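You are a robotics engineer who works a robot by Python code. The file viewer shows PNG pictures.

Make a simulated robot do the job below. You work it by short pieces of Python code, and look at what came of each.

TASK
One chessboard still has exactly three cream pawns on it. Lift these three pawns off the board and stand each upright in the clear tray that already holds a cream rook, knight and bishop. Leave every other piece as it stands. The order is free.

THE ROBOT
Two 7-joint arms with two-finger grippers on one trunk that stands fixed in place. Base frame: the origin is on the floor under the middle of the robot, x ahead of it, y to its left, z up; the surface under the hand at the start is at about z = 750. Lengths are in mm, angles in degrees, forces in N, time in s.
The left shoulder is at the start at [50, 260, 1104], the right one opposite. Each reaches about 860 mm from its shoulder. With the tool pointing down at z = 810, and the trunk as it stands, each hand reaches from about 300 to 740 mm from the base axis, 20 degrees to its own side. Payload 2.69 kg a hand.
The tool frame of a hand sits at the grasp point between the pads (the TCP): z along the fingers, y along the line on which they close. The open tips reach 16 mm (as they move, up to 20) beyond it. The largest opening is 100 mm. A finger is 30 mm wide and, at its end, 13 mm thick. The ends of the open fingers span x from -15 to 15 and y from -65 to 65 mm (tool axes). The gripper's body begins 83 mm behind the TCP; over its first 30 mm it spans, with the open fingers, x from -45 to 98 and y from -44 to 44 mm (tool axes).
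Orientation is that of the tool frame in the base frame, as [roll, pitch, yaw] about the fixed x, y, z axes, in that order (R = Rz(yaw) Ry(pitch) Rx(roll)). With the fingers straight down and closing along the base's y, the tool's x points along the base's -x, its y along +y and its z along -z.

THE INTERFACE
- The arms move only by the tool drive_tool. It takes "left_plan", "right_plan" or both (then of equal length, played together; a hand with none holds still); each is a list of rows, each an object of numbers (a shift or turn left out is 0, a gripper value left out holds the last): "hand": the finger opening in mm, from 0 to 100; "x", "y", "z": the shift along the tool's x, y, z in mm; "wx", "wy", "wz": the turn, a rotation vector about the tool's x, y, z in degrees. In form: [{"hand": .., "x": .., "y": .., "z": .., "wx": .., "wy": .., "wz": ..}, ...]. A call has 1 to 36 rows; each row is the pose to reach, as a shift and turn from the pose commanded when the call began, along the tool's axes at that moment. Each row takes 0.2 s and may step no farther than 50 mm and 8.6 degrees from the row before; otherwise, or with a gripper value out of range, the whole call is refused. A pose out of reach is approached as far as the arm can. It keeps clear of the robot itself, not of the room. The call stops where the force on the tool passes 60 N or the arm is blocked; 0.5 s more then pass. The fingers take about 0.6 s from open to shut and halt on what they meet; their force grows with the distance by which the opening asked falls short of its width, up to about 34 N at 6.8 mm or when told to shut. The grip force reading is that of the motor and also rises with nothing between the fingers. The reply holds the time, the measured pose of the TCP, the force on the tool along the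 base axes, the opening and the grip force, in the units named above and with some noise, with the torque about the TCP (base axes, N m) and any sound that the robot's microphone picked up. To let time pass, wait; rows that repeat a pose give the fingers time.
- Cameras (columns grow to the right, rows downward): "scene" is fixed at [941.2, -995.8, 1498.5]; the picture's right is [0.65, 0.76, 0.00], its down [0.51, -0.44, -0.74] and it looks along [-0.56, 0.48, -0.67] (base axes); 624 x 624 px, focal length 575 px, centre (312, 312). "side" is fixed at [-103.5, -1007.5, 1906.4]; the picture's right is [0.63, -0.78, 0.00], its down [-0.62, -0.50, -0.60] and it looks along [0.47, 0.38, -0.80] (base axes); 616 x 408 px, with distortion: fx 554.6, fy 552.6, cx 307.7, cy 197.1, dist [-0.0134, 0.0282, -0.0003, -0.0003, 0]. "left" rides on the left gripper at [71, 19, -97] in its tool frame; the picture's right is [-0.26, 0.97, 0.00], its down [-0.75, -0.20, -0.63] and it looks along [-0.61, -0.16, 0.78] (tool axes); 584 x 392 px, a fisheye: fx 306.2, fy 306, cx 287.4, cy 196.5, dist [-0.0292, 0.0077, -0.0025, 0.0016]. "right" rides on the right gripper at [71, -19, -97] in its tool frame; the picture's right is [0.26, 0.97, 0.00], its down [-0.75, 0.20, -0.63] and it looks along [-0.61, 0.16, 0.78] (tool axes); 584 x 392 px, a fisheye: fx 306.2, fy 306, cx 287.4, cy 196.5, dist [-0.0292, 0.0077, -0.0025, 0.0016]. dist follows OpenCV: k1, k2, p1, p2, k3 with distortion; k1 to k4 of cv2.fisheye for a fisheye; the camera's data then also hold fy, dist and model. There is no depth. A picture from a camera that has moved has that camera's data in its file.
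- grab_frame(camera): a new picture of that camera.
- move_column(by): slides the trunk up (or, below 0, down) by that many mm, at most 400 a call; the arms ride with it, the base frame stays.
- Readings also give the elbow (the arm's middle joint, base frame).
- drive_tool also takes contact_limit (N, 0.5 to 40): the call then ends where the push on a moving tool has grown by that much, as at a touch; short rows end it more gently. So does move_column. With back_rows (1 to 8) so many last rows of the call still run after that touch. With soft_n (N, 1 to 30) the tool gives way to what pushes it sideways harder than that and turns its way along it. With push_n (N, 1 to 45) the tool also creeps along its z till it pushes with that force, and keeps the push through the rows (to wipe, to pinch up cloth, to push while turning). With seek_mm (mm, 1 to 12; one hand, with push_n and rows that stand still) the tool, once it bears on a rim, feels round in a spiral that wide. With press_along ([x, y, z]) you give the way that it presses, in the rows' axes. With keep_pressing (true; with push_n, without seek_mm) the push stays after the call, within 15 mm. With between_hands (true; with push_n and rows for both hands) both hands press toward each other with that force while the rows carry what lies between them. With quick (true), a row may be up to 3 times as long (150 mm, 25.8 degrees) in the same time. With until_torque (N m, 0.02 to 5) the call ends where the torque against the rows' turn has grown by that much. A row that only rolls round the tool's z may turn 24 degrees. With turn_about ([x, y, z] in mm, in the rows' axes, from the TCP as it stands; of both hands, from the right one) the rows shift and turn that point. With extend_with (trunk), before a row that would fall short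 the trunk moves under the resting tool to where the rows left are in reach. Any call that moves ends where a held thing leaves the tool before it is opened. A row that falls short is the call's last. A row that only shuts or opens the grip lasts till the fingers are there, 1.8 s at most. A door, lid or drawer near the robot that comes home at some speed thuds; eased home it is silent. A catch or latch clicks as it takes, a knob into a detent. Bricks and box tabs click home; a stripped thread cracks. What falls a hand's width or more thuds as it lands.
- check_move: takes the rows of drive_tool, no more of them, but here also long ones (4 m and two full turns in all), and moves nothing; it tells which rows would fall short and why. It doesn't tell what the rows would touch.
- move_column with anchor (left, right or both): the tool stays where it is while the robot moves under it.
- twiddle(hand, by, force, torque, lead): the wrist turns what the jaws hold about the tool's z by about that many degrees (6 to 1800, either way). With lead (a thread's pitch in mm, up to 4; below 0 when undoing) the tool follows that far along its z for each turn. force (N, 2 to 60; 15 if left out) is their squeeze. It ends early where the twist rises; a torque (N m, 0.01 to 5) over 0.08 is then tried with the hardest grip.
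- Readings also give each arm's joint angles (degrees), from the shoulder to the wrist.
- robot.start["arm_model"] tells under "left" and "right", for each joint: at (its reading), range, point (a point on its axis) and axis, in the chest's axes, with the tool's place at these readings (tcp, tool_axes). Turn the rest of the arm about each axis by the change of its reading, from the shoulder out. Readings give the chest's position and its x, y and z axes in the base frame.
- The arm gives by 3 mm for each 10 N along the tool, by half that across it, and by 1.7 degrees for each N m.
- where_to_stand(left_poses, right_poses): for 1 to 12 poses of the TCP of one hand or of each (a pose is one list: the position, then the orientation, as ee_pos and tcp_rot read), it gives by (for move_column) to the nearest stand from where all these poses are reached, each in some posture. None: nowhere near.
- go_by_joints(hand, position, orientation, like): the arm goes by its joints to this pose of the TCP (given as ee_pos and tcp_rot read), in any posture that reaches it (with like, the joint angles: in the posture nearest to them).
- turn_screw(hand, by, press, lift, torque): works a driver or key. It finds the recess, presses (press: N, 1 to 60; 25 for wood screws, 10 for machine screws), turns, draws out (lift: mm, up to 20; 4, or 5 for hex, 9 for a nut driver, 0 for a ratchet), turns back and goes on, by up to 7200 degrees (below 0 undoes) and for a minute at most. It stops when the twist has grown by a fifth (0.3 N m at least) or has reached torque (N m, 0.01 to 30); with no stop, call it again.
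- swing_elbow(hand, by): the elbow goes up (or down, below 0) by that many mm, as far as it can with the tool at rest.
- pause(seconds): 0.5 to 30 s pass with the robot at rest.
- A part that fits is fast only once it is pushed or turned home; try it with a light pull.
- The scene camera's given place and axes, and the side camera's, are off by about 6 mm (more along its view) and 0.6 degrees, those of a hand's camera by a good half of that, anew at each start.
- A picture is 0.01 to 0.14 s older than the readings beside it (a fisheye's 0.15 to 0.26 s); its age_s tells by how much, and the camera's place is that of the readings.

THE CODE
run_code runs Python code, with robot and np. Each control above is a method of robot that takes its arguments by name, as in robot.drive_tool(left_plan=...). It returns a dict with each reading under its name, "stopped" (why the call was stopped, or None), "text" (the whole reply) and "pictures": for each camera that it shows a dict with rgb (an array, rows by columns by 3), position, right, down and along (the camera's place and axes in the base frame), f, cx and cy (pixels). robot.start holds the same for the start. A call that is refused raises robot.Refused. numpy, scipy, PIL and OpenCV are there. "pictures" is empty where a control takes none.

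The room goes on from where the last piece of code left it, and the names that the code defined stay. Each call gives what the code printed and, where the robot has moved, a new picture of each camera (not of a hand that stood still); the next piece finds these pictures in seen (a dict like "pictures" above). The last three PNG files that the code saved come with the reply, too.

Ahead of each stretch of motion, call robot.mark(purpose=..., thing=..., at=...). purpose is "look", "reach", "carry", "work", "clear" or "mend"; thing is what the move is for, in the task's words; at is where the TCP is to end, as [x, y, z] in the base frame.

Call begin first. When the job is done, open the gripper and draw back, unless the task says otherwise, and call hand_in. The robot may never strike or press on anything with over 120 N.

Request:
begin()

```text
The code runs in /workdir/runs/start0.
t: 0.0
left_ee_pos: [504.6, -38.6, 1025.4]
left_tcp_rot: [180.0, 0.1, 180.0]
left_force: [-0.1, -0.1, -1.0]
left_torque: [-0.01, -0.01, -0.01]
left_gripper_width: 100.0
left_grasp_force: 0.0
left_joint angles: [99.5, 0.9, -80.8, 68.6, -84.5, 102.1, -110.9]
left_elbow: [376.6, 245.8, 1158.5]
right_ee_pos: [377.2, -454.3, 1033.5]
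right_tcp_rot: [180.0, -0.1, -179.9]
right_force: [0.4, 0.3, -0.7]
right_torque: [0.02, 0.02, -0.02]
right_gripper_width: 100.1
right_grasp_force: 0.1
right_joint angles: [-3.0, 112.7, 11.4, 110.2, 114.0, -89.4, 22.9]
right_elbow: [78.1, -563.3, 1232.7]
trunk travel left (down, up): [-162.0, 161.0]
chest position: [0.1, -0.4, 1103.6]
chest axes: [[1.0, 0.0, 0.0], [0.0, 1.0, 0.0], [0.0, 0.0, 1.0]]
at 0 s; pictures: scene, right, left, side
```

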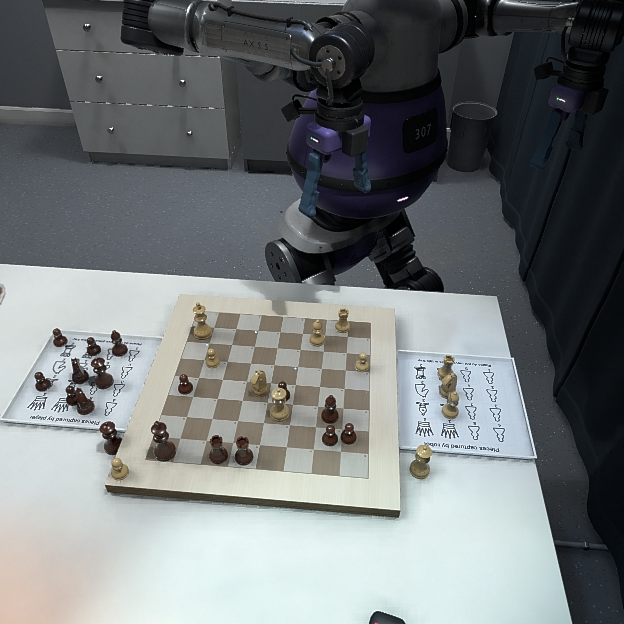

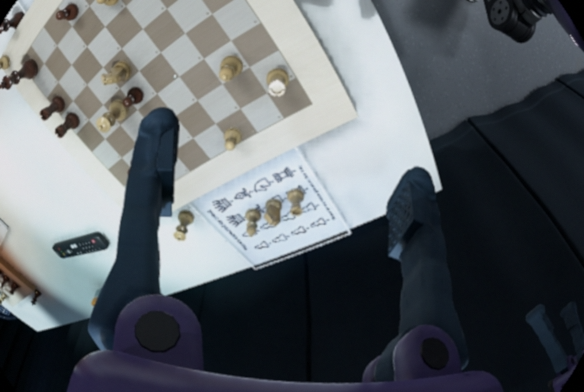

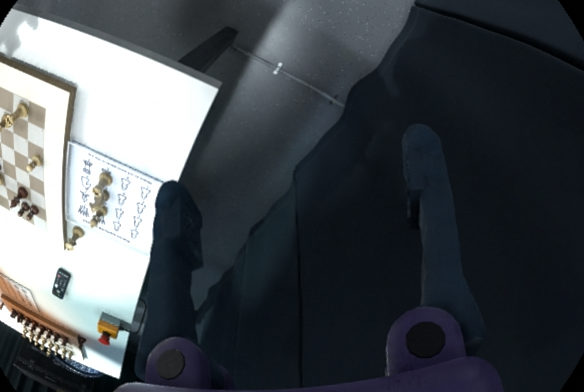

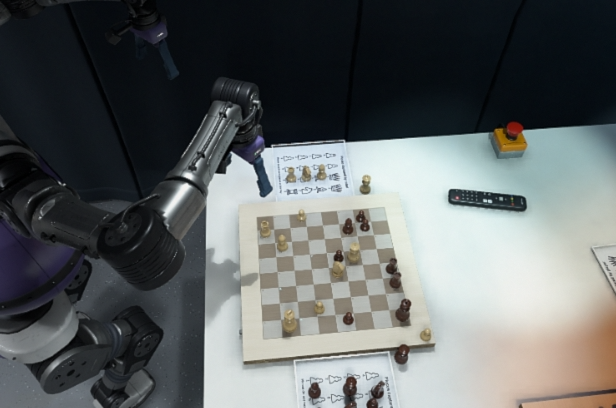

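```python
from PIL import Image
import cv2
print(robot.start.keys())
P=robot.start['pictures']
for k,v in P.items():
    print(k,{a:b for a,b in v.items() if a!='rgb'})
print(robot.start['arm_model'])
def crop(p,box,s,name):
    rgb=p['rgb'] if isinstance(p,dict) else p
    im=Image.fromarray(np.clip(rgb,0,255).astype(np.uint8)).crop(box)
    im=im.resize((int(im.width*s),int(im.height*s)),Image.BICUBIC); im.save(name)
def avg(cam,n=8):
    fs=[robot.grab_frame(camera=cam)['pictures'][cam] for i in range(n)]
    p=dict(fs[-1]); p['rgb']=np.mean([f['rgb'].astype(float) for f in fs],0)
    return p
A={c:avg(c) for c in ['scene','side','right','left']}
crop(A['scene'],(90,280,550,530),3,'a.png')
crop(A['side'],(220,130,460,380),5,'b.png')
crop(A['right'],(0,0,380,290),3.5,'c.png')
```

```text
dict_keys(['stopped', 'text', 't', 'left_ee_pos', 'left_tcp_rot', 'left_force', 'left_torque', 'left_gripper_width', 'left_grasp_force', 'left_joint angles', 'left_elbow', 'right_ee_pos', 'right_tcp_rot', 'right_force', 'right_torque', 'right_gripper_width', 'right_grasp_force', 'right_joint angles', 'right_elbow', 'trunk travel left (down, up)', 'chest position', 'chest axes', 'pictures', 'arm_model'])
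scene {'position': array([ 941.2, -995.8, 1498.5]), 'right': array([0.6483, 0.7614, 0.    ]), 'down': array([ 0.5131, -0.4369, -0.7388]), 'along': array([-0.5625,  0.479 , -0.6739]), 'f': 575.1, 'cx': 312.0, 'cy': 312.0, 'age_s': 0.106}
right {'position': array([ 308.5, -474. , 1131.8]), 'right': array([-2.565e-01,  9.665e-01, -6.000e-04]), 'down': array([0.7519, 0.2   , 0.6282]), 'along': array([ 0.6073,  0.1607, -0.7781]), 'f': 306.2, 'cx': 287.4, 'cy': 196.5, 'fy': 306.0, 'dist': array([-0.0292,  0.0077, -0.0025,  0.0016]), 'model': 'fisheye', 'age_s': 0.251}
left {'position': array([ 435.2,  -19.4, 1123.4]), 'right': array([2.575e-01, 9.663e-01, 4.000e-04]), 'down': array([ 0.7491, -0.1999,  0.6315]), 'along': array([ 0.6103, -0.1623, -0.7754]), 'f': 306.2, 'cx': 287.4, 'cy': 196.5, 'fy': 306.0, 'dist': array([-0.0292,  0.0077, -0.0025,  0.0016]), 'model': 'fisheye', 'age_s': 0.199}
side {'position': array([ -103.5, -1007.5,  1906.4]), 'right': array([ 0.6276, -0.7785,  0.    ]), 'down': array([-0.6218, -0.5013, -0.6017]), 'along': array([ 0.4684,  0.3777, -0.7987]), 'f': 554.6, 'cx': 307.7, 'cy': 197.1, 'fy': 552.6, 'dist': array([-0.0134,  0.0282, -0.0003, -0.0003,  0.    ]), 'model': 'radial', 'age_s': 0.083}
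{'left': {'at': [99.52, 0.92, -80.77, 68.6, -84.45, 102.08, -110.92], 'range': [[-66.0, 170.0], [-23.0, 147.0], [-147.0, 147.0], [2.0, 144.0], [-164.0, 164.0], [-115.0, 115.0], [-172.0, 172.0]], 'point': [[50.0, 191.4, 0.0], [50.0, 260.0, 0.0], [147.6, 261.6, 16.4], [375.2, 245.6, 57.8], [429.4, 159.6, 81.2], [505.5, -39.1, 126.9], [505.6, -39.1, 71.9]], 'axis': [[0.0, -1.0, 0.0], [-0.1654, 0.0, 0.9862], [-0.9861, -0.016, -0.1653], [0.1658, -0.1603, -0.973], [-0.3497, 0.913, -0.21], [0.9338, 0.3578, 0.0008], [-0.001, 0.0004, 1.0]], 'slides': [False, False, False, False, False, False, False], 'tcp': [505.7, -39.2, -78.1], 'tool_axes': [[-1.0, -0.0008, -0.001], [-0.0008, 1.0, -0.0004], [0.001, -0.0004, -1.0]]}, 'right': {'at': [-3.02, 112.71, 11.41, 110.16, 114.01, -89.4, 22.91], 'range': [[-66.0, 170.0], [-23.0, 147.0], [-147.0, 147.0], [2.0, 144.0], [-164.0, 164.0], [-115.0, 115.0], [-172.0, 172.0]], 'point': [[50.0, -191.4, 0.0], [50.0, -260.0, 0.0], [52.0, -351.3, 38.2], [76.5, -562.9, 129.8], [178.0, -539.8, 136.9], [378.4, -455.0, 134.7], [378.4, -455.0, 79.7]], 'axis': [[0.0, -1.0, 0.0], [-0.9986, 0.0, 0.0527], [0.0204, -0.9225, 0.3856], [-0.1499, 0.3785, 0.9134], [0.9209, 0.3896, -0.0103], [0.3896, -0.921, 0.0], [0.0001, 0.0, -1.0]], 'slides': [False, False, False, False, False, False, False], 'tcp': [378.4, -455.0, -70.3], 'tool_axes': [[-1.0, -0.0003, -0.0001], [-0.0003, 1.0, 0.0], [0.0001, 0.0, -1.0]]}}
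at 0 s; pictures: a.png, b.png, c.png
```

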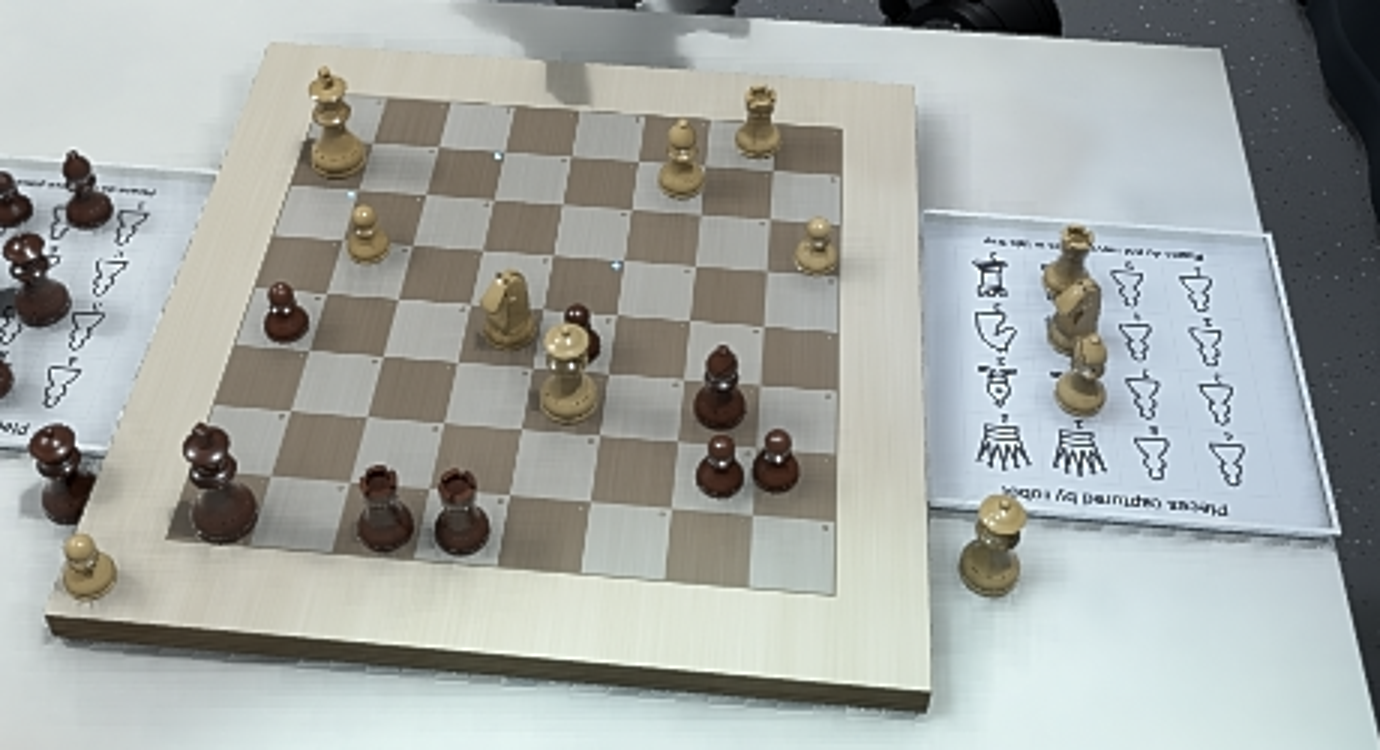

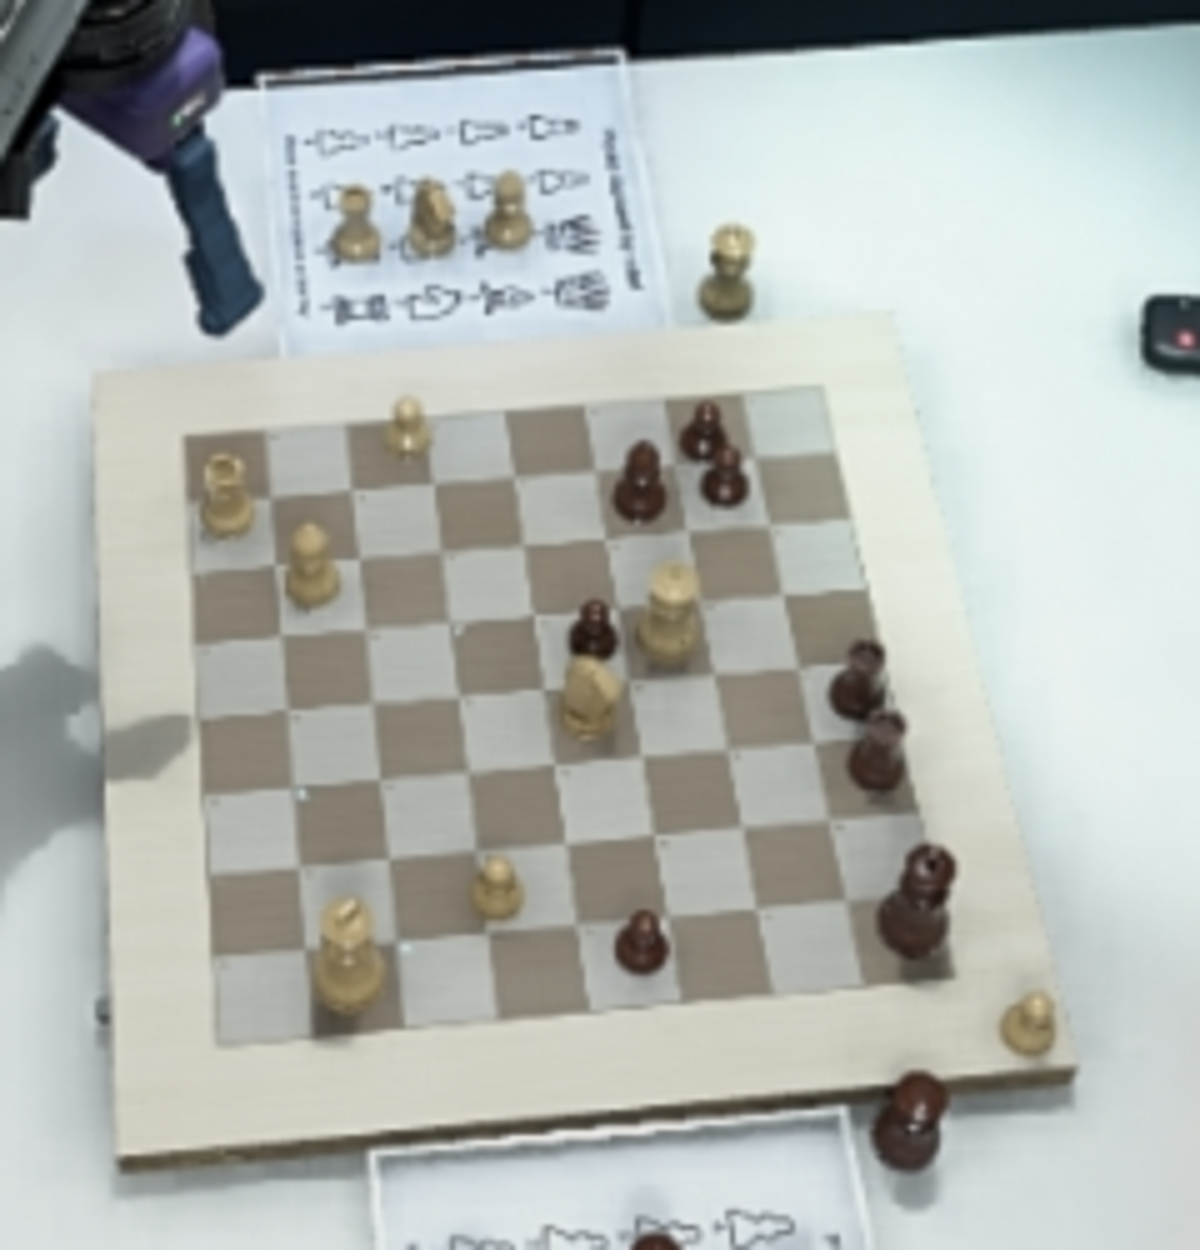

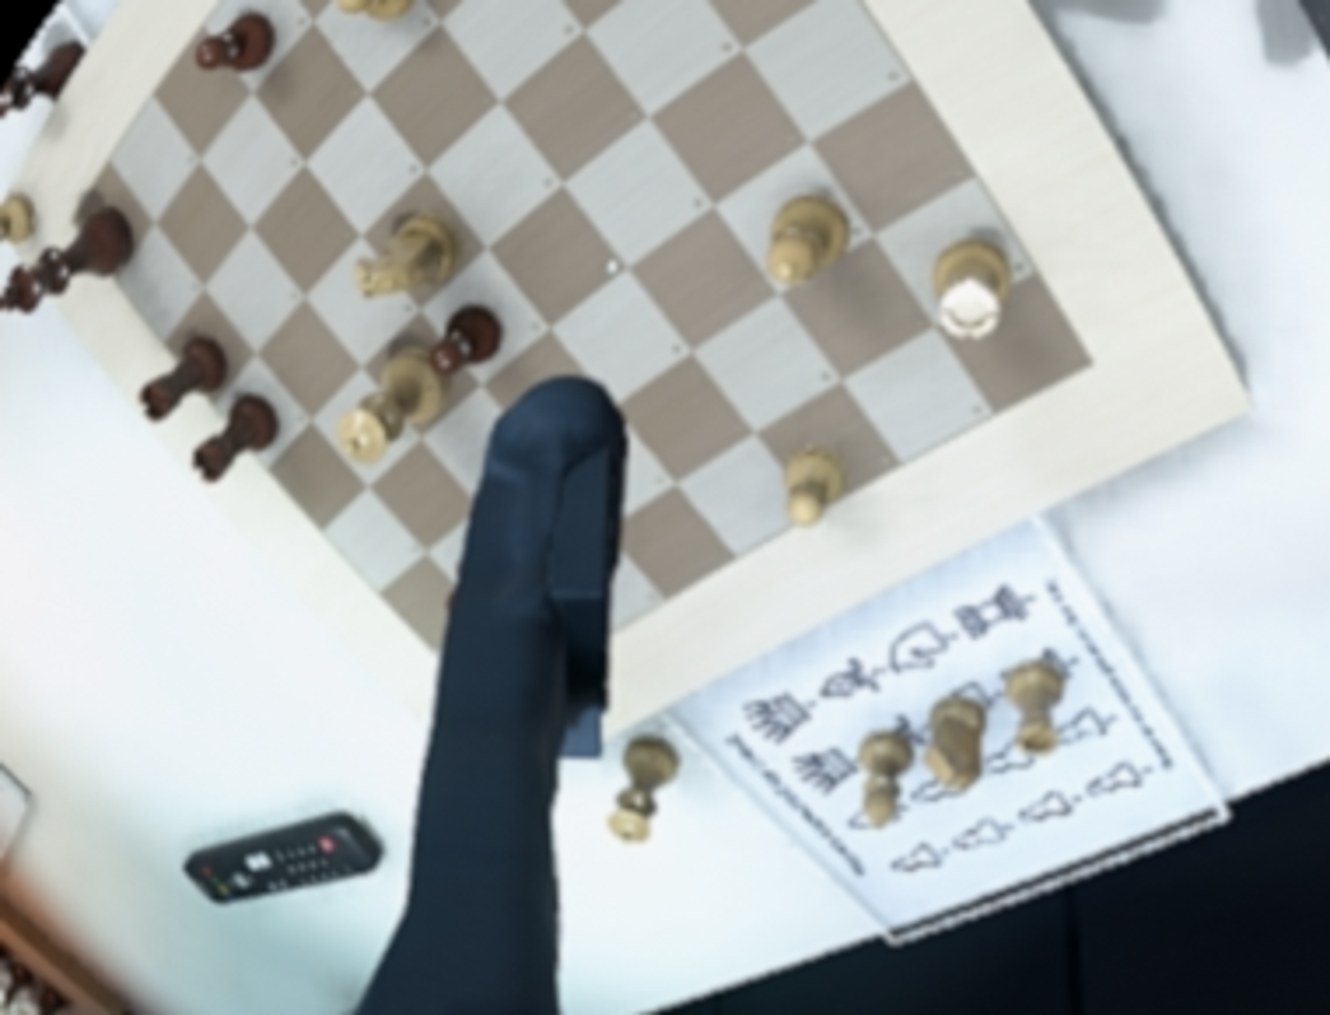

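```python
from scipy.spatial.transform import Rotation as Rot
from scipy.optimize import least_squares
def camR(p):
    R=np.array([p['right'],p['down'],p['along']],float)
    u,s,vt=np.linalg.svd(R); return u@vt
# pixel coords: continuous, with pixel centre i at i+OFF
def proj(p,X):
    X=np.atleast_2d(np.array(X,float)); c=(X-p['position'])@camR(p).T
    fx=p['f']; fy=p.get('fy',fx); m=p.get('model')
    if m=='fisheye':
        r=np.hypot(c[:,0],c[:,1]); th=np.arctan2(r,c[:,2]); k=p['dist']
        td=th*(1+k[0]*th**2+k[1]*th**4+k[2]*th**6+k[3]*th**8)
        x=c[:,0]/r*td; y=c[:,1]/r*td
    else:
        x=c[:,0]/c[:,2]; y=c[:,1]/c[:,2]
        if m=='radial':
            k1,k2,p1,p2,k3=p['dist']; r2=x*x+y*y; g=1+k1*r2+k2*r2**2+k3*r2**3
            x,y=x*g+2*p1*x*y+p2*(r2+2*x*x), y*g+p1*(r2+2*y*y)+2*p2*x*y
    return np.c_[fx*x+p['cx'],fy*y+p['cy']]
def ray(p,uv):
    fx=p['f']; fy=p.get('fy',fx); m=p.get('model')
    K=np.array([[fx,0,p['cx']],[0,fy,p['cy']],[0,0,1.]]); u=np.array(uv,float).reshape(-1,1,2)
    if m=='fisheye': n=cv2.fisheye.undistortPoints(u,K,np.array(p['dist'],float))
    elif m=='radial': n=cv2.undistortPoints(u,K,np.array(p['dist'],float))
    else: n=cv2.undistortPoints(u,K,None)
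    n=n.reshape(-1,2); d=np.c_[n,np.ones(len(n))]@camR(p); d/=np.linalg.norm(d,axis=1)[:,None]
    return d if len(d)>1 else d[0]
def onz(p,uv,z):
    d=ray(p,uv); return p['position']+d*(z-p['position'][2])/d[2]
def tri(obs):
    M=np.zeros((3,3)); b=np.zeros(3)
    for p,uv in obs:
        d=ray(p,uv); Q=np.eye(3)-np.outer(d,d); M+=Q; b+=Q@p['position']
    X=np.linalg.solve(M,b)
    r=least_squares(lambda X:np.concatenate([proj(p,X)[0]-uv for p,uv in obs]),X)
    return r.x.round(1),r.fun.round(1)
sc=lambda x,y:np.array([x/3+90,y/3+280]); sd=lambda x,y:np.array([x/5+220,y/5+130]); rt=lambda x,y:np.array([x/3.5,y/3.5])
init={'scene':{(0,0):sc(843,128),(0,8):sc(836,596),(8,8):sc(166,538),(7,0):sc(388,98)},
'side':{(0,0):sd(185,436),(0,8):sd(823,385),(8,8):sd(955,978),(8,0):sd(217,1046)},
'right':{(0,0):rt(1093,362),(0,4):rt(736,556),(3,1):rt(811,143),(3,4):rt(552,328),(5,4):rt(428,173),(7,7):rt(202,160),(1,7):rt(428,555)}}
corn={}
for c,d in init.items():
    p=A[c]; ij=np.array(list(d.keys()),float); W=np.array([onz(p,u,770)[:2] for u in d.values()])
    H,_=cv2.findHomography(ij,W); 
    G=np.array([(i,j) for i in range(1,8) for j in range(1,8)],float)
    W2=cv2.perspectiveTransform(G[None],H)[0]; uv=proj(p,np.c_[W2,np.full(49,770)])
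    corn[c]=(G,uv)
    print(c,W.round(0).tolist())
for k in [(0,0),(0,8),(8,8)]:
    print(k,tri([(A[c],init[c][k]) for c in init if k in init[c]]))
from PIL import ImageDraw
def show(p,box,s,name,pts=[],lines=[]):
    im=Image.fromarray(np.clip(p['rgb'],0,255).astype(np.uint8)).crop(box)
    im=im.resize((int(im.width*s),int(im.height*s)),Image.BICUBIC); D=ImageDraw.Draw(im)
    for u in pts:
        x,y=(u[0]-box[0])*s,(u[1]-box[1])*s; D.ellipse([x-2,y-2,x+2,y+2],fill='red')
    for L in lines:
        D.line([((u[0]-box[0])*s,(u[1]-box[1])*s) for u in L],fill='lime')
    if name: im.save(name)
    return im
show(A['right'],(0,0,380,290),3.5,'c.png',corn['right'][1])
crop(A['left'],(0,40,200,392),4,'b.png')
```

```text
scene [[426.0, -414.0], [654.0, -645.0], [419.0, -872.0], [222.0, -612.0]]
side [[434.0, -411.0], [661.0, -642.0], [430.0, -867.0], [204.0, -637.0]]
right [[438.0, -408.0], [553.0, -523.0], [382.0, -522.0], [468.0, -607.0], [412.0, -665.0], [411.0, -779.0], [584.0, -664.0]]
(0, 0) (array([ 432.8, -412.1,  776.5]), array([ 3.8, -1.1, -0.4, -0.9, -1.9, -2.4]))
(0, 8) (array([ 656.1, -646.4,  774.9]), array([ 0.6, -0.4,  0.8,  1. ]))
(8, 8) (array([ 425.3, -872.2,  779.1]), array([ 1. , -0.6,  1.4,  1.1]))
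at 0 s; pictures: c.png, b.png
```

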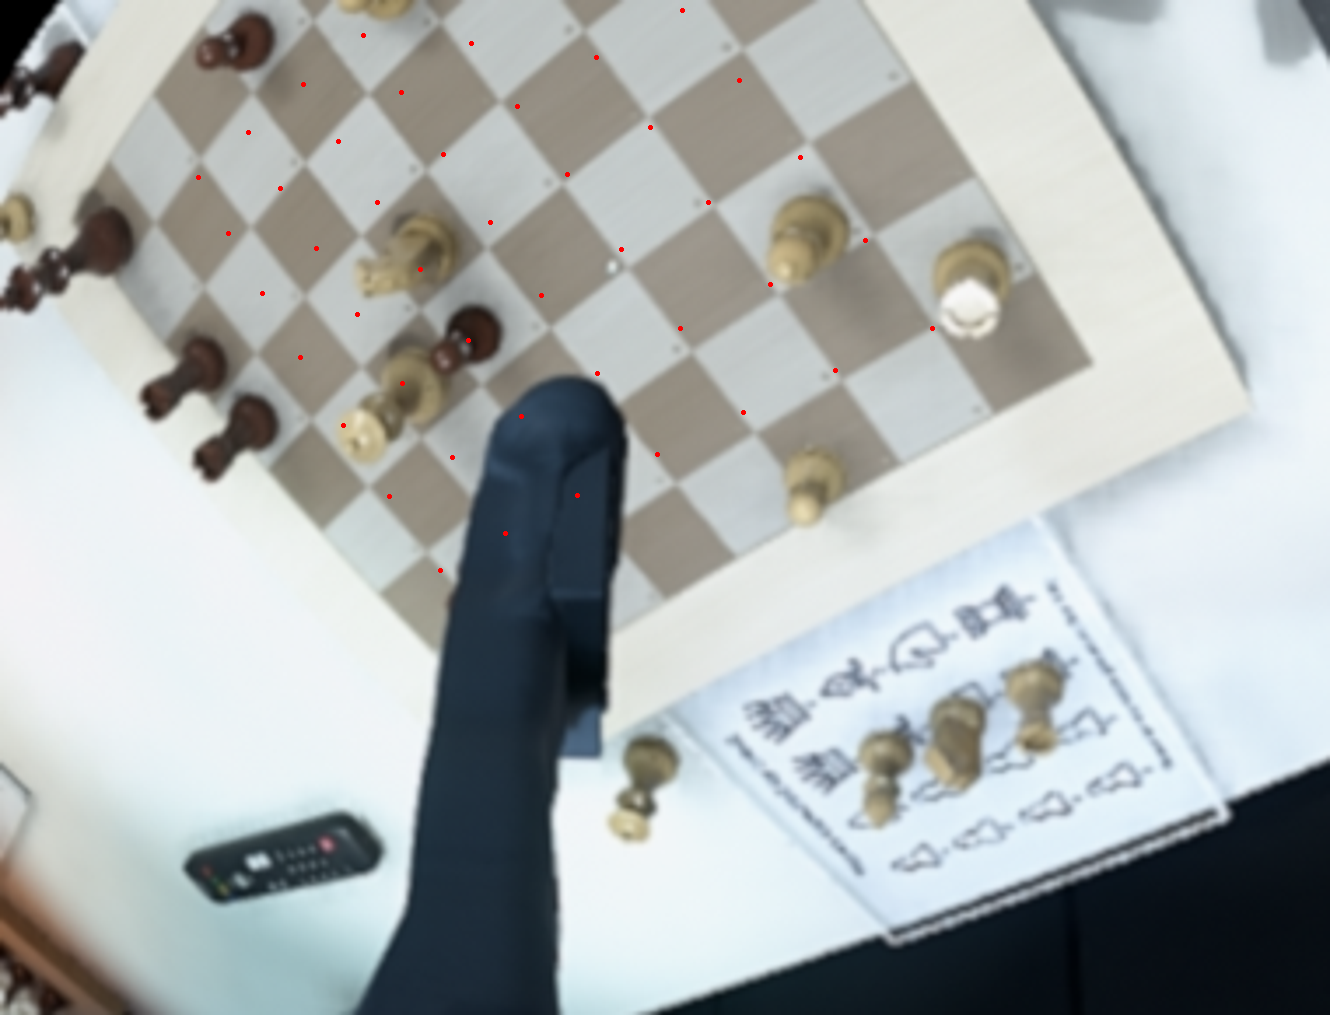

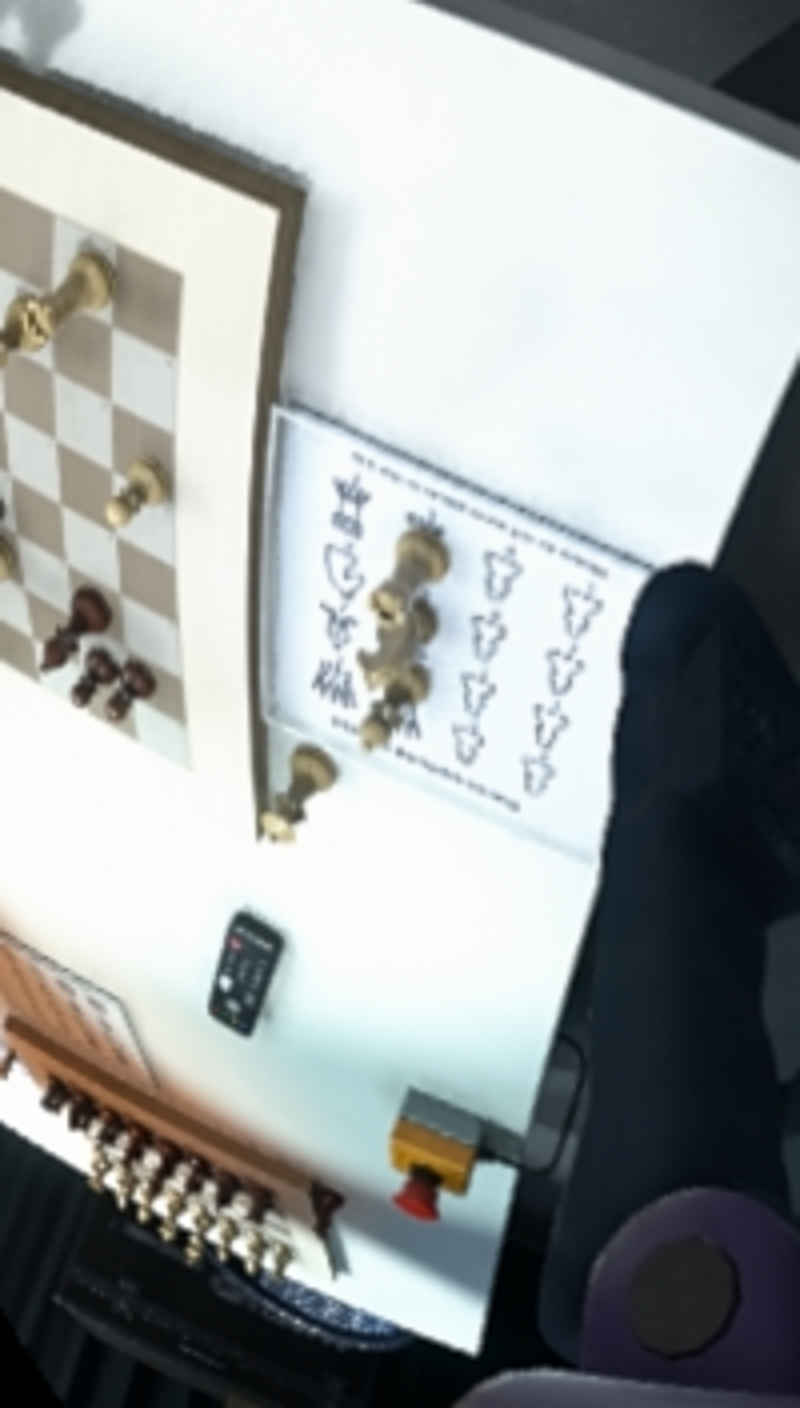

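```python
init['right'][(7,6)]=init['right'].pop((7,7))
lf=lambda x,y:np.array([x/4,y/4+40])
init['left']={(0,0):lf(184,275),(0,8):lf(190,768),(1,1):lf(113,326),(2,2):lf(53,380),(1,2):lf(111,404),(0,2):lf(175,432)}
def sample(p,X):
    uv=(proj(p,X.reshape(-1,3))-0.5).astype(np.float32).reshape(X.shape[0],X.shape[1],2)
    return cv2.remap(p['rgb'].astype(np.float32),uv[...,0],uv[...,1],cv2.INTER_CUBIC)
def corners(p,H,z=776,thr=0.88):
    S=80; g=(np.arange(9*S+1))/S-0.5
    I,J=np.meshgrid(g,g); W=cv2.perspectiveTransform(np.dstack([I,J]),H)
    im=sample(p,np.dstack([W,np.full(I.shape,z)])); gr=im[...,2]
    r=20; a=np.arange(-r,r+1); T=np.outer(np.tanh(a/3),np.tanh(a/3)).astype(np.float32)
    out=[]
    for i in range(1,8):
        for j in range(1,8):
            cx,cy=int((i+.5)*S),int((j+.5)*S); m=12
            res=cv2.matchTemplate(np.ascontiguousarray(gr[cy-r-m:cy+r+m+1,cx-r-m:cx+r+m+1]),T*(-1 if (i+j)%2==0 else 1),cv2.TM_CCOEFF_NORMED)
            y,x=np.unravel_index(res.argmax(),res.shape)
            if res[y,x]<thr or min(x,y)==0 or max(x,y)==2*m: continue
            dx=.5*(res[y,x-1]-res[y,x+1])/(res[y,x-1]-2*res[y,x]+res[y,x+1]); dy=.5*(res[y-1,x]-res[y+1,x])/(res[y-1,x]-2*res[y,x]+res[y+1,x])
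            w=cv2.perspectiveTransform(np.array([[[i+(x+dx-m)/S,j+(y+dy-m)/S]]]),H)[0,0]
            out.append([i,j,*proj(p,[*w,z])[0]])
    return np.array(out)
C={}
for c,d in init.items():
    p=A[c]; ij=np.array(list(d.keys()),float); W=np.array([onz(p,u,776)[:2] for u in d.values()])
    H,_=cv2.findHomography(ij,W); C[c]=corners(p,H); print(c,len(C[c]))
def bw(b,ij,h=0):
    ij=np.atleast_2d(np.array(ij,float)); a=np.radians(b[3]); ej=np.array([np.cos(a),np.sin(a),0]); ei=np.array([np.sin(a),-np.cos(a),0])
    return b[:3]+b[4]*(ij[:,:1]*ei+ij[:,1:2]*ej)+np.array([0,0,h])
def corr(p,e):
    q=dict(p); R=camR(p); q['position']=p['position']+e[:3]@R; R2=Rot.from_rotvec(np.radians(e[3:])).as_matrix()@R
    q['right'],q['down'],q['along']=R2; return q
names=['scene','side','right','left']
views=[(c,A[c],C[c]) for c in names]
def solve(views):
    def f(x):
        b=x[:5]; r=[]; E={c:x[5+6*k:11+6*k] for k,c in enumerate(names)}
        for n,(c,p,cc) in enumerate(views):
            ev=x[29+6*n:35+6*n]
            r.append(((proj(corr(corr(p,E[c]),ev),bw(b,cc[:,:2]))-cc[:,2:])/0.2).ravel())
            r.append(ev/(np.array([.4,.4,.4,.08,.08,.08]) if c in('right','left') else 0.01))
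        for c in names:
            r.append(E[c]/(np.array([3.5,3.5,7,.4,.4,.4])*(1 if c in('scene','side') else .55)))
        return np.concatenate(r)
    s=least_squares(f,np.r_[433,-412,776,-45.5,40.2,np.zeros(24+6*len(views))],loss='soft_l1',f_scale=2.5)
    x=s.x; sdv=np.sqrt(np.diag(np.linalg.inv(s.jac.T@s.jac)))
    E={c:x[5+6*k:11+6*k] for k,c in enumerate(names)}
    print('board',x[:5].round(2),sdv[:5].round(2),'rms',np.sqrt(np.mean(s.fun**2)).round(2))
    for c in names: print(c,E[c].round(2))
    return x[:5],E,[corr(corr(p,E[c]),x[29+6*n:35+6*n]) for n,(c,p,cc) in enumerate(views)]
B,E,V=solve(views)
Q=dict(zip(names,V))
heads={'a3':{'scene':sc(817,229),'side':sd(408,409),'right':rt(805,507),'left':lf(118,513)},
'g4':{'scene':sc(363,217),'side':sd(497,870)},
'corner':{'scene':sc(79,546),'side':sd(1038,1004)}}
for k,d in heads.items(): print(k,tri([(Q[c],u) for c,u in d.items()]))
ims=[]
for k,d in heads.items():
    for c,u in d.items():
        x,y=int(u[0]),int(u[1]); ims.append(show(Q[c],(x-20,y-20,x+20,y+24),9,None,[u]))
def mont(ims,n,name):
    w=max(i.width for i in ims);h=max(i.height for i in ims); M=Image.new('RGB',(w*n,h*((len(ims)+n-1)//n)))
    for k,i in enumerate(ims): M.paste(i,(k%n*w,k//n*h))
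    M.save(name)
mont(ims,4,'a.png')
```

```text
scene 38
side 39
right 9
left 4
board [ 439.33 -409.63  772.57  -45.24   40.19] [2.17 1.69 2.67 0.16 0.17] rms 0.59
scene [ 6.62  2.97 -1.16  0.03 -0.37  0.64]
side [-0.06 -1.65  0.4  -0.21 -0.06  0.3 ]
right [-1.18  0.49 -1.09  0.14  0.11 -0.37]
left [-0.62 -2.04 -5.82 -0.17  0.26 -0.27]
a3 (array([ 507.2, -498. ,  800.1]), array([ 0.2, -0.2,  0.1,  0.4, -0.2,  0.2,  0.1, -0.2]))
g4 (array([ 340.1, -686.3,  800.3]), array([ 0.2, -0.2,  0.2,  0.3]))
corner (array([ 435.3, -902.9,  802. ]), array([ 0.1, -0.1,  0.1,  0.1]))
at 0 s; pictures: a.png
```

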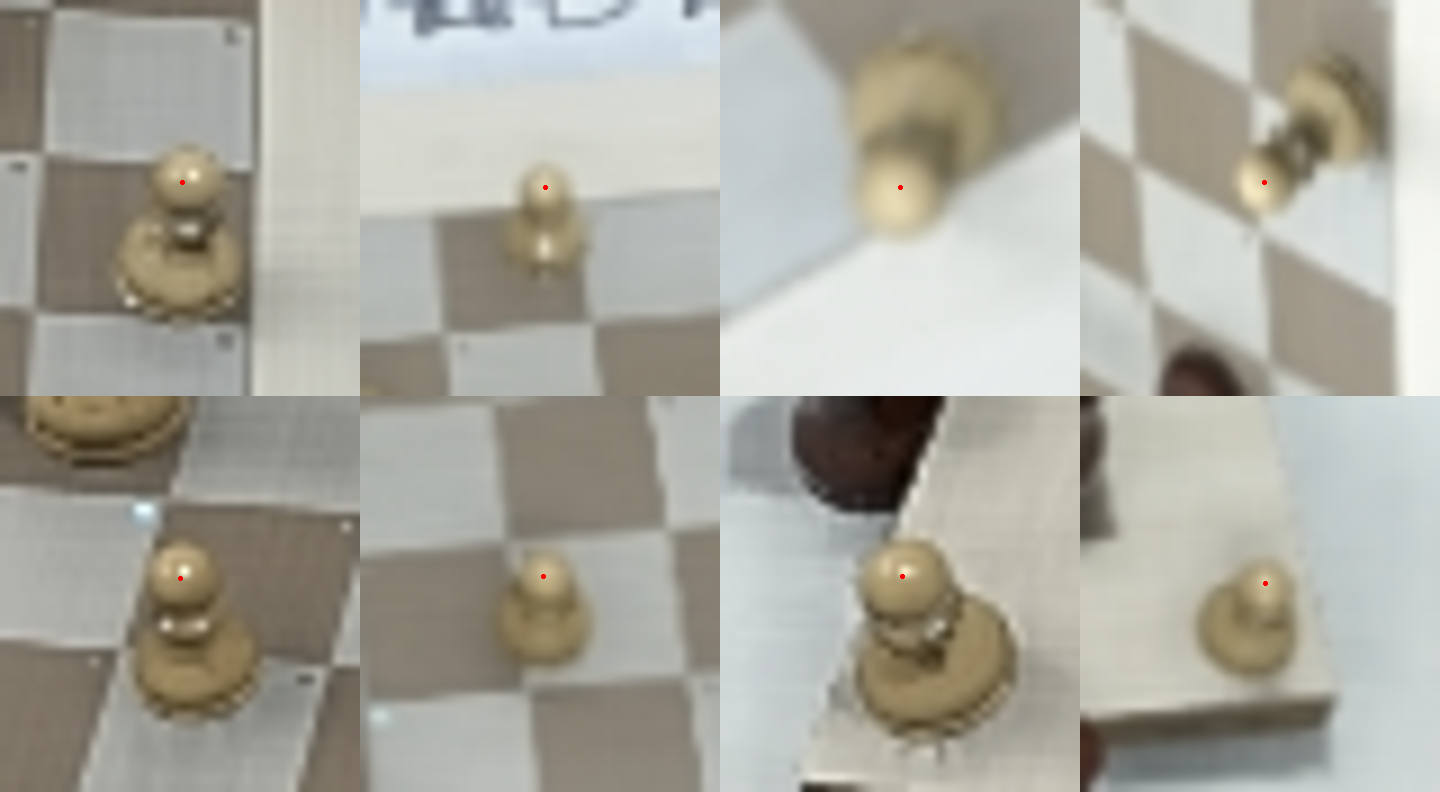

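```python
def Hb(b):
    ij=np.array([[0,0],[8,0],[8,8],[0,8.]]); return cv2.findHomography(ij,bw(b,ij)[:,:2])[0]
for it in range(2):
    for c in names: C[c]=corners(Q[c],Hb(B),B[2],0.85); print(c,len(C[c]))
    views=[(c,A[c],C[c]) for c in names]
    B,E,V=solve(views); Q=dict(zip(names,V))
heads['a3']['scene']=sc(818,228); heads['g4']['scene']=sc(364,216.5); heads['corner']['scene']=sc(80,547)
feat={'bK_top':{'scene':sc(203,426),'side':sd(934,854)},
'bQ_top':{'scene':sc(50,430),'side':sd(922,1088)},
'wK_top':{'scene':sc(324,70),'side':sd(347,906)},
'wQ_top':{'scene':sc(567,331),'side':sd(677,571),'right':rt(360,440)},
'wN_top':{'scene':sc(505,277),'side':sd(595,668)},
'wB_top':{'scene':sc(683,121),'side':sd(310,526),'right':rt(789,270)},
'wR_top':{'scene':sc(761,93),'side':sd(224,468),'right':rt(970,309)},
'bP_h5':{'scene':sc(279,294),'side':sd(646,923),'right':rt(210,53)},
'tR_top':{'scene':sc(1077,233),'side':sd(354,196),'right':rt(1038,738),'left':lf(388,604)},
'tB_top':{'scene':sc(1093,337),'side':sd(511,173),'right':rt(877,822),'left':lf(370,745)},
'tN_top':{'scene':sc(1083,285),'side':sd(433,186),'right':rt(958,775)},
'sQ_top':{'scene':sc(1004,503),'side':sd(735,231),'right':rt(628,828),'left':lf(277,832)},
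'tray_out_near':{'scene':sc(1270,233),'side':sd(260,78),'right':rt(1228,820)},
'tray_out_far':{'scene':sc(1339,532),'side':sd(623,52),'right':rt(893,943)},
'tray_in_near':{'scene':sc(925,211),'left':lf(274,406)},
'icon_o1':{'scene':sc(1197,293),'side':sd(338,141),'right':rt(1118,777),'left':lf(581,610)},
'icon_o4':{'scene':sc(1228,464),'side':sd(552,127),'right':rt(919,857),'left':lf(538,774)},
'icon_i4':{'scene':sc(1152,457),'side':sd(561,181),'left':lf(468,744)},
'icon_i1':{'scene':sc(1128,287),'left':lf(502,574),'right':rt(1085,724)},
'board_a1':{'scene':sc(915,86),'side':sd(94,373),'right':rt(1249,407),'left':lf(279,209)},
'board_h8':{'scene':sc(45,614),'side':sd(1076,1066)},
'table_c':{'scene':np.array([497,296]),'left':np.array([220,86]),'right':np.array([441,189])}}
F={}
for k,d in {**heads,**feat}.items():
    r=tri([(Q[c],u) for c,u in d.items()]); F[k]=r[0]; print(k,*r)
crop(A['scene'],(270,60,400,230),7,'a.png'); crop(A['scene'],(510,20,624,180),7,'b.png'); crop(A['side'],(90,0,300,210),6,'c.png')
```

```text
scene 39
side 42
right 29
left 10
board [ 437.97 -410.19  772.78  -45.2    40.12] [1.97 1.54 2.49 0.15 0.16] rms 0.76
scene [ 5.81  2.46  0.89  0.03 -0.36  0.66]
side [ 0.39 -0.88  1.55 -0.2  -0.01  0.32]
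right [-1.54  0.49 -1.   -0.03  0.09 -0.38]
left [-0.13 -1.83 -6.88 -0.26  0.29 -0.27]
scene 39
side 42
right 29
left 10
board [ 437.92 -410.16  772.77  -45.2    40.12] [1.97 1.54 2.49 0.15 0.16] rms 0.75
scene [ 5.84  2.45  0.9   0.03 -0.35  0.67]
side [ 0.45 -0.86  1.52 -0.2  -0.01  0.32]
right [-1.51  0.47 -1.01 -0.03  0.09 -0.37]
left [-0.14 -1.8  -6.84 -0.25  0.29 -0.28]
a3 [ 505.8 -498.1  800.6] [ 0.  -0.   0.   0.3 -0.1  0.3 -0.1 -0.4]
g4 [ 339.1 -686.1  800.5] [ 0.1 -0.1  0.1  0.1]
corner [ 434.6 -902.5  801.5] [ 0.  -0.   0.1  0.1]
bK_top [ 443.5 -836.   845.2] [-0.2  0.1 -0.3 -0.2]
bQ_top [ 369.6 -885.   807.9] [-0.1  0.1 -0.1 -0.1]
wK_top [ 268.5 -661.5  846.7] [ 0.1 -0.1  0.1  0.1]
wQ_top [ 494.8 -663.6  828.2] [ 0.3  0.3 -1.1  0.9 -0.5  0.5]
wN_top [ 438.6 -662.1  818.9] [-0.2  0.2 -0.3 -0.3]
wB_top [ 411.3 -515.3  823.4] [ 0.3 -0.  -0.5  0.4 -0.3  0.1]
wR_top [ 414.9 -458.7  814.7] [-0.1 -0.  -0.3  0.5 -0.   0.3]
bP_h5 [ 359.1 -751.6  800.9] [ 0.3  0.  -0.2  0.4 -0.2  0.1]
tR_top [ 597.2 -385.   793. ] [ 0.1  0.8 -0.3  0.5  0.7  0.3 -0.8  0.2]
tB_top [ 655.4 -443.5  802.4] [ 0.6  0.7 -0.3  0.4  0.6  0.2 -1.3 -0. ]
tN_top [ 624.8 -414.5  796.3] [-0.1  0.2 -0.7  0.9 -0.   0.7]
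sQ_top [ 693.5 -557.6  803.8] [-0.2  0.6 -0.9  1.1  0.5  1.2 -0.7  0. ]
tray_out_near [ 652.7 -269.9  762.1] [-0.1  0.   0.  -0.6 -0.1 -0.3]
tray_out_far [ 795.7 -414.8  761.4] [-0.2  0.2 -0.2 -0.1  0.2  0.2]
tray_in_near [ 509.3 -411.4  760.2] [-0.7 -0.3  0.7  0.4]
icon_o1 [ 649.4 -329.4  750.2] [ 0.4 -0.1  0.1  0.5 -0.2  0.4 -0.2 -0.5]
icon_o4 [ 732.5 -413.6  749.9] [ 0.4 -0.1 -0.2  0.4 -0.3  0.4 -0.1 -0.5]
icon_i4 [ 704.7 -441.9  751.1] [ 0.3  0.   0.   0.1 -0.3 -0.2]
icon_i1 [ 620.9 -356.2  750. ] [ 0.3 -0.2 -0.  -0.9 -0.6  0.6]
board_a1 [ 438.3 -346.6  770.9] [-0.4  0.6 -0.   0.3  0.8 -0.1 -0.1  0.6]
board_h8 [ 435.3 -927.4  771.3] [ 0.1 -0.   0.1  0.1]
table_c [ 525.3 -136.7  744.8] [ 0.2  0.8 -0.3  0.9  1.5 -0.9]
at 0 s; pictures: a.png, b.png, c.png
```

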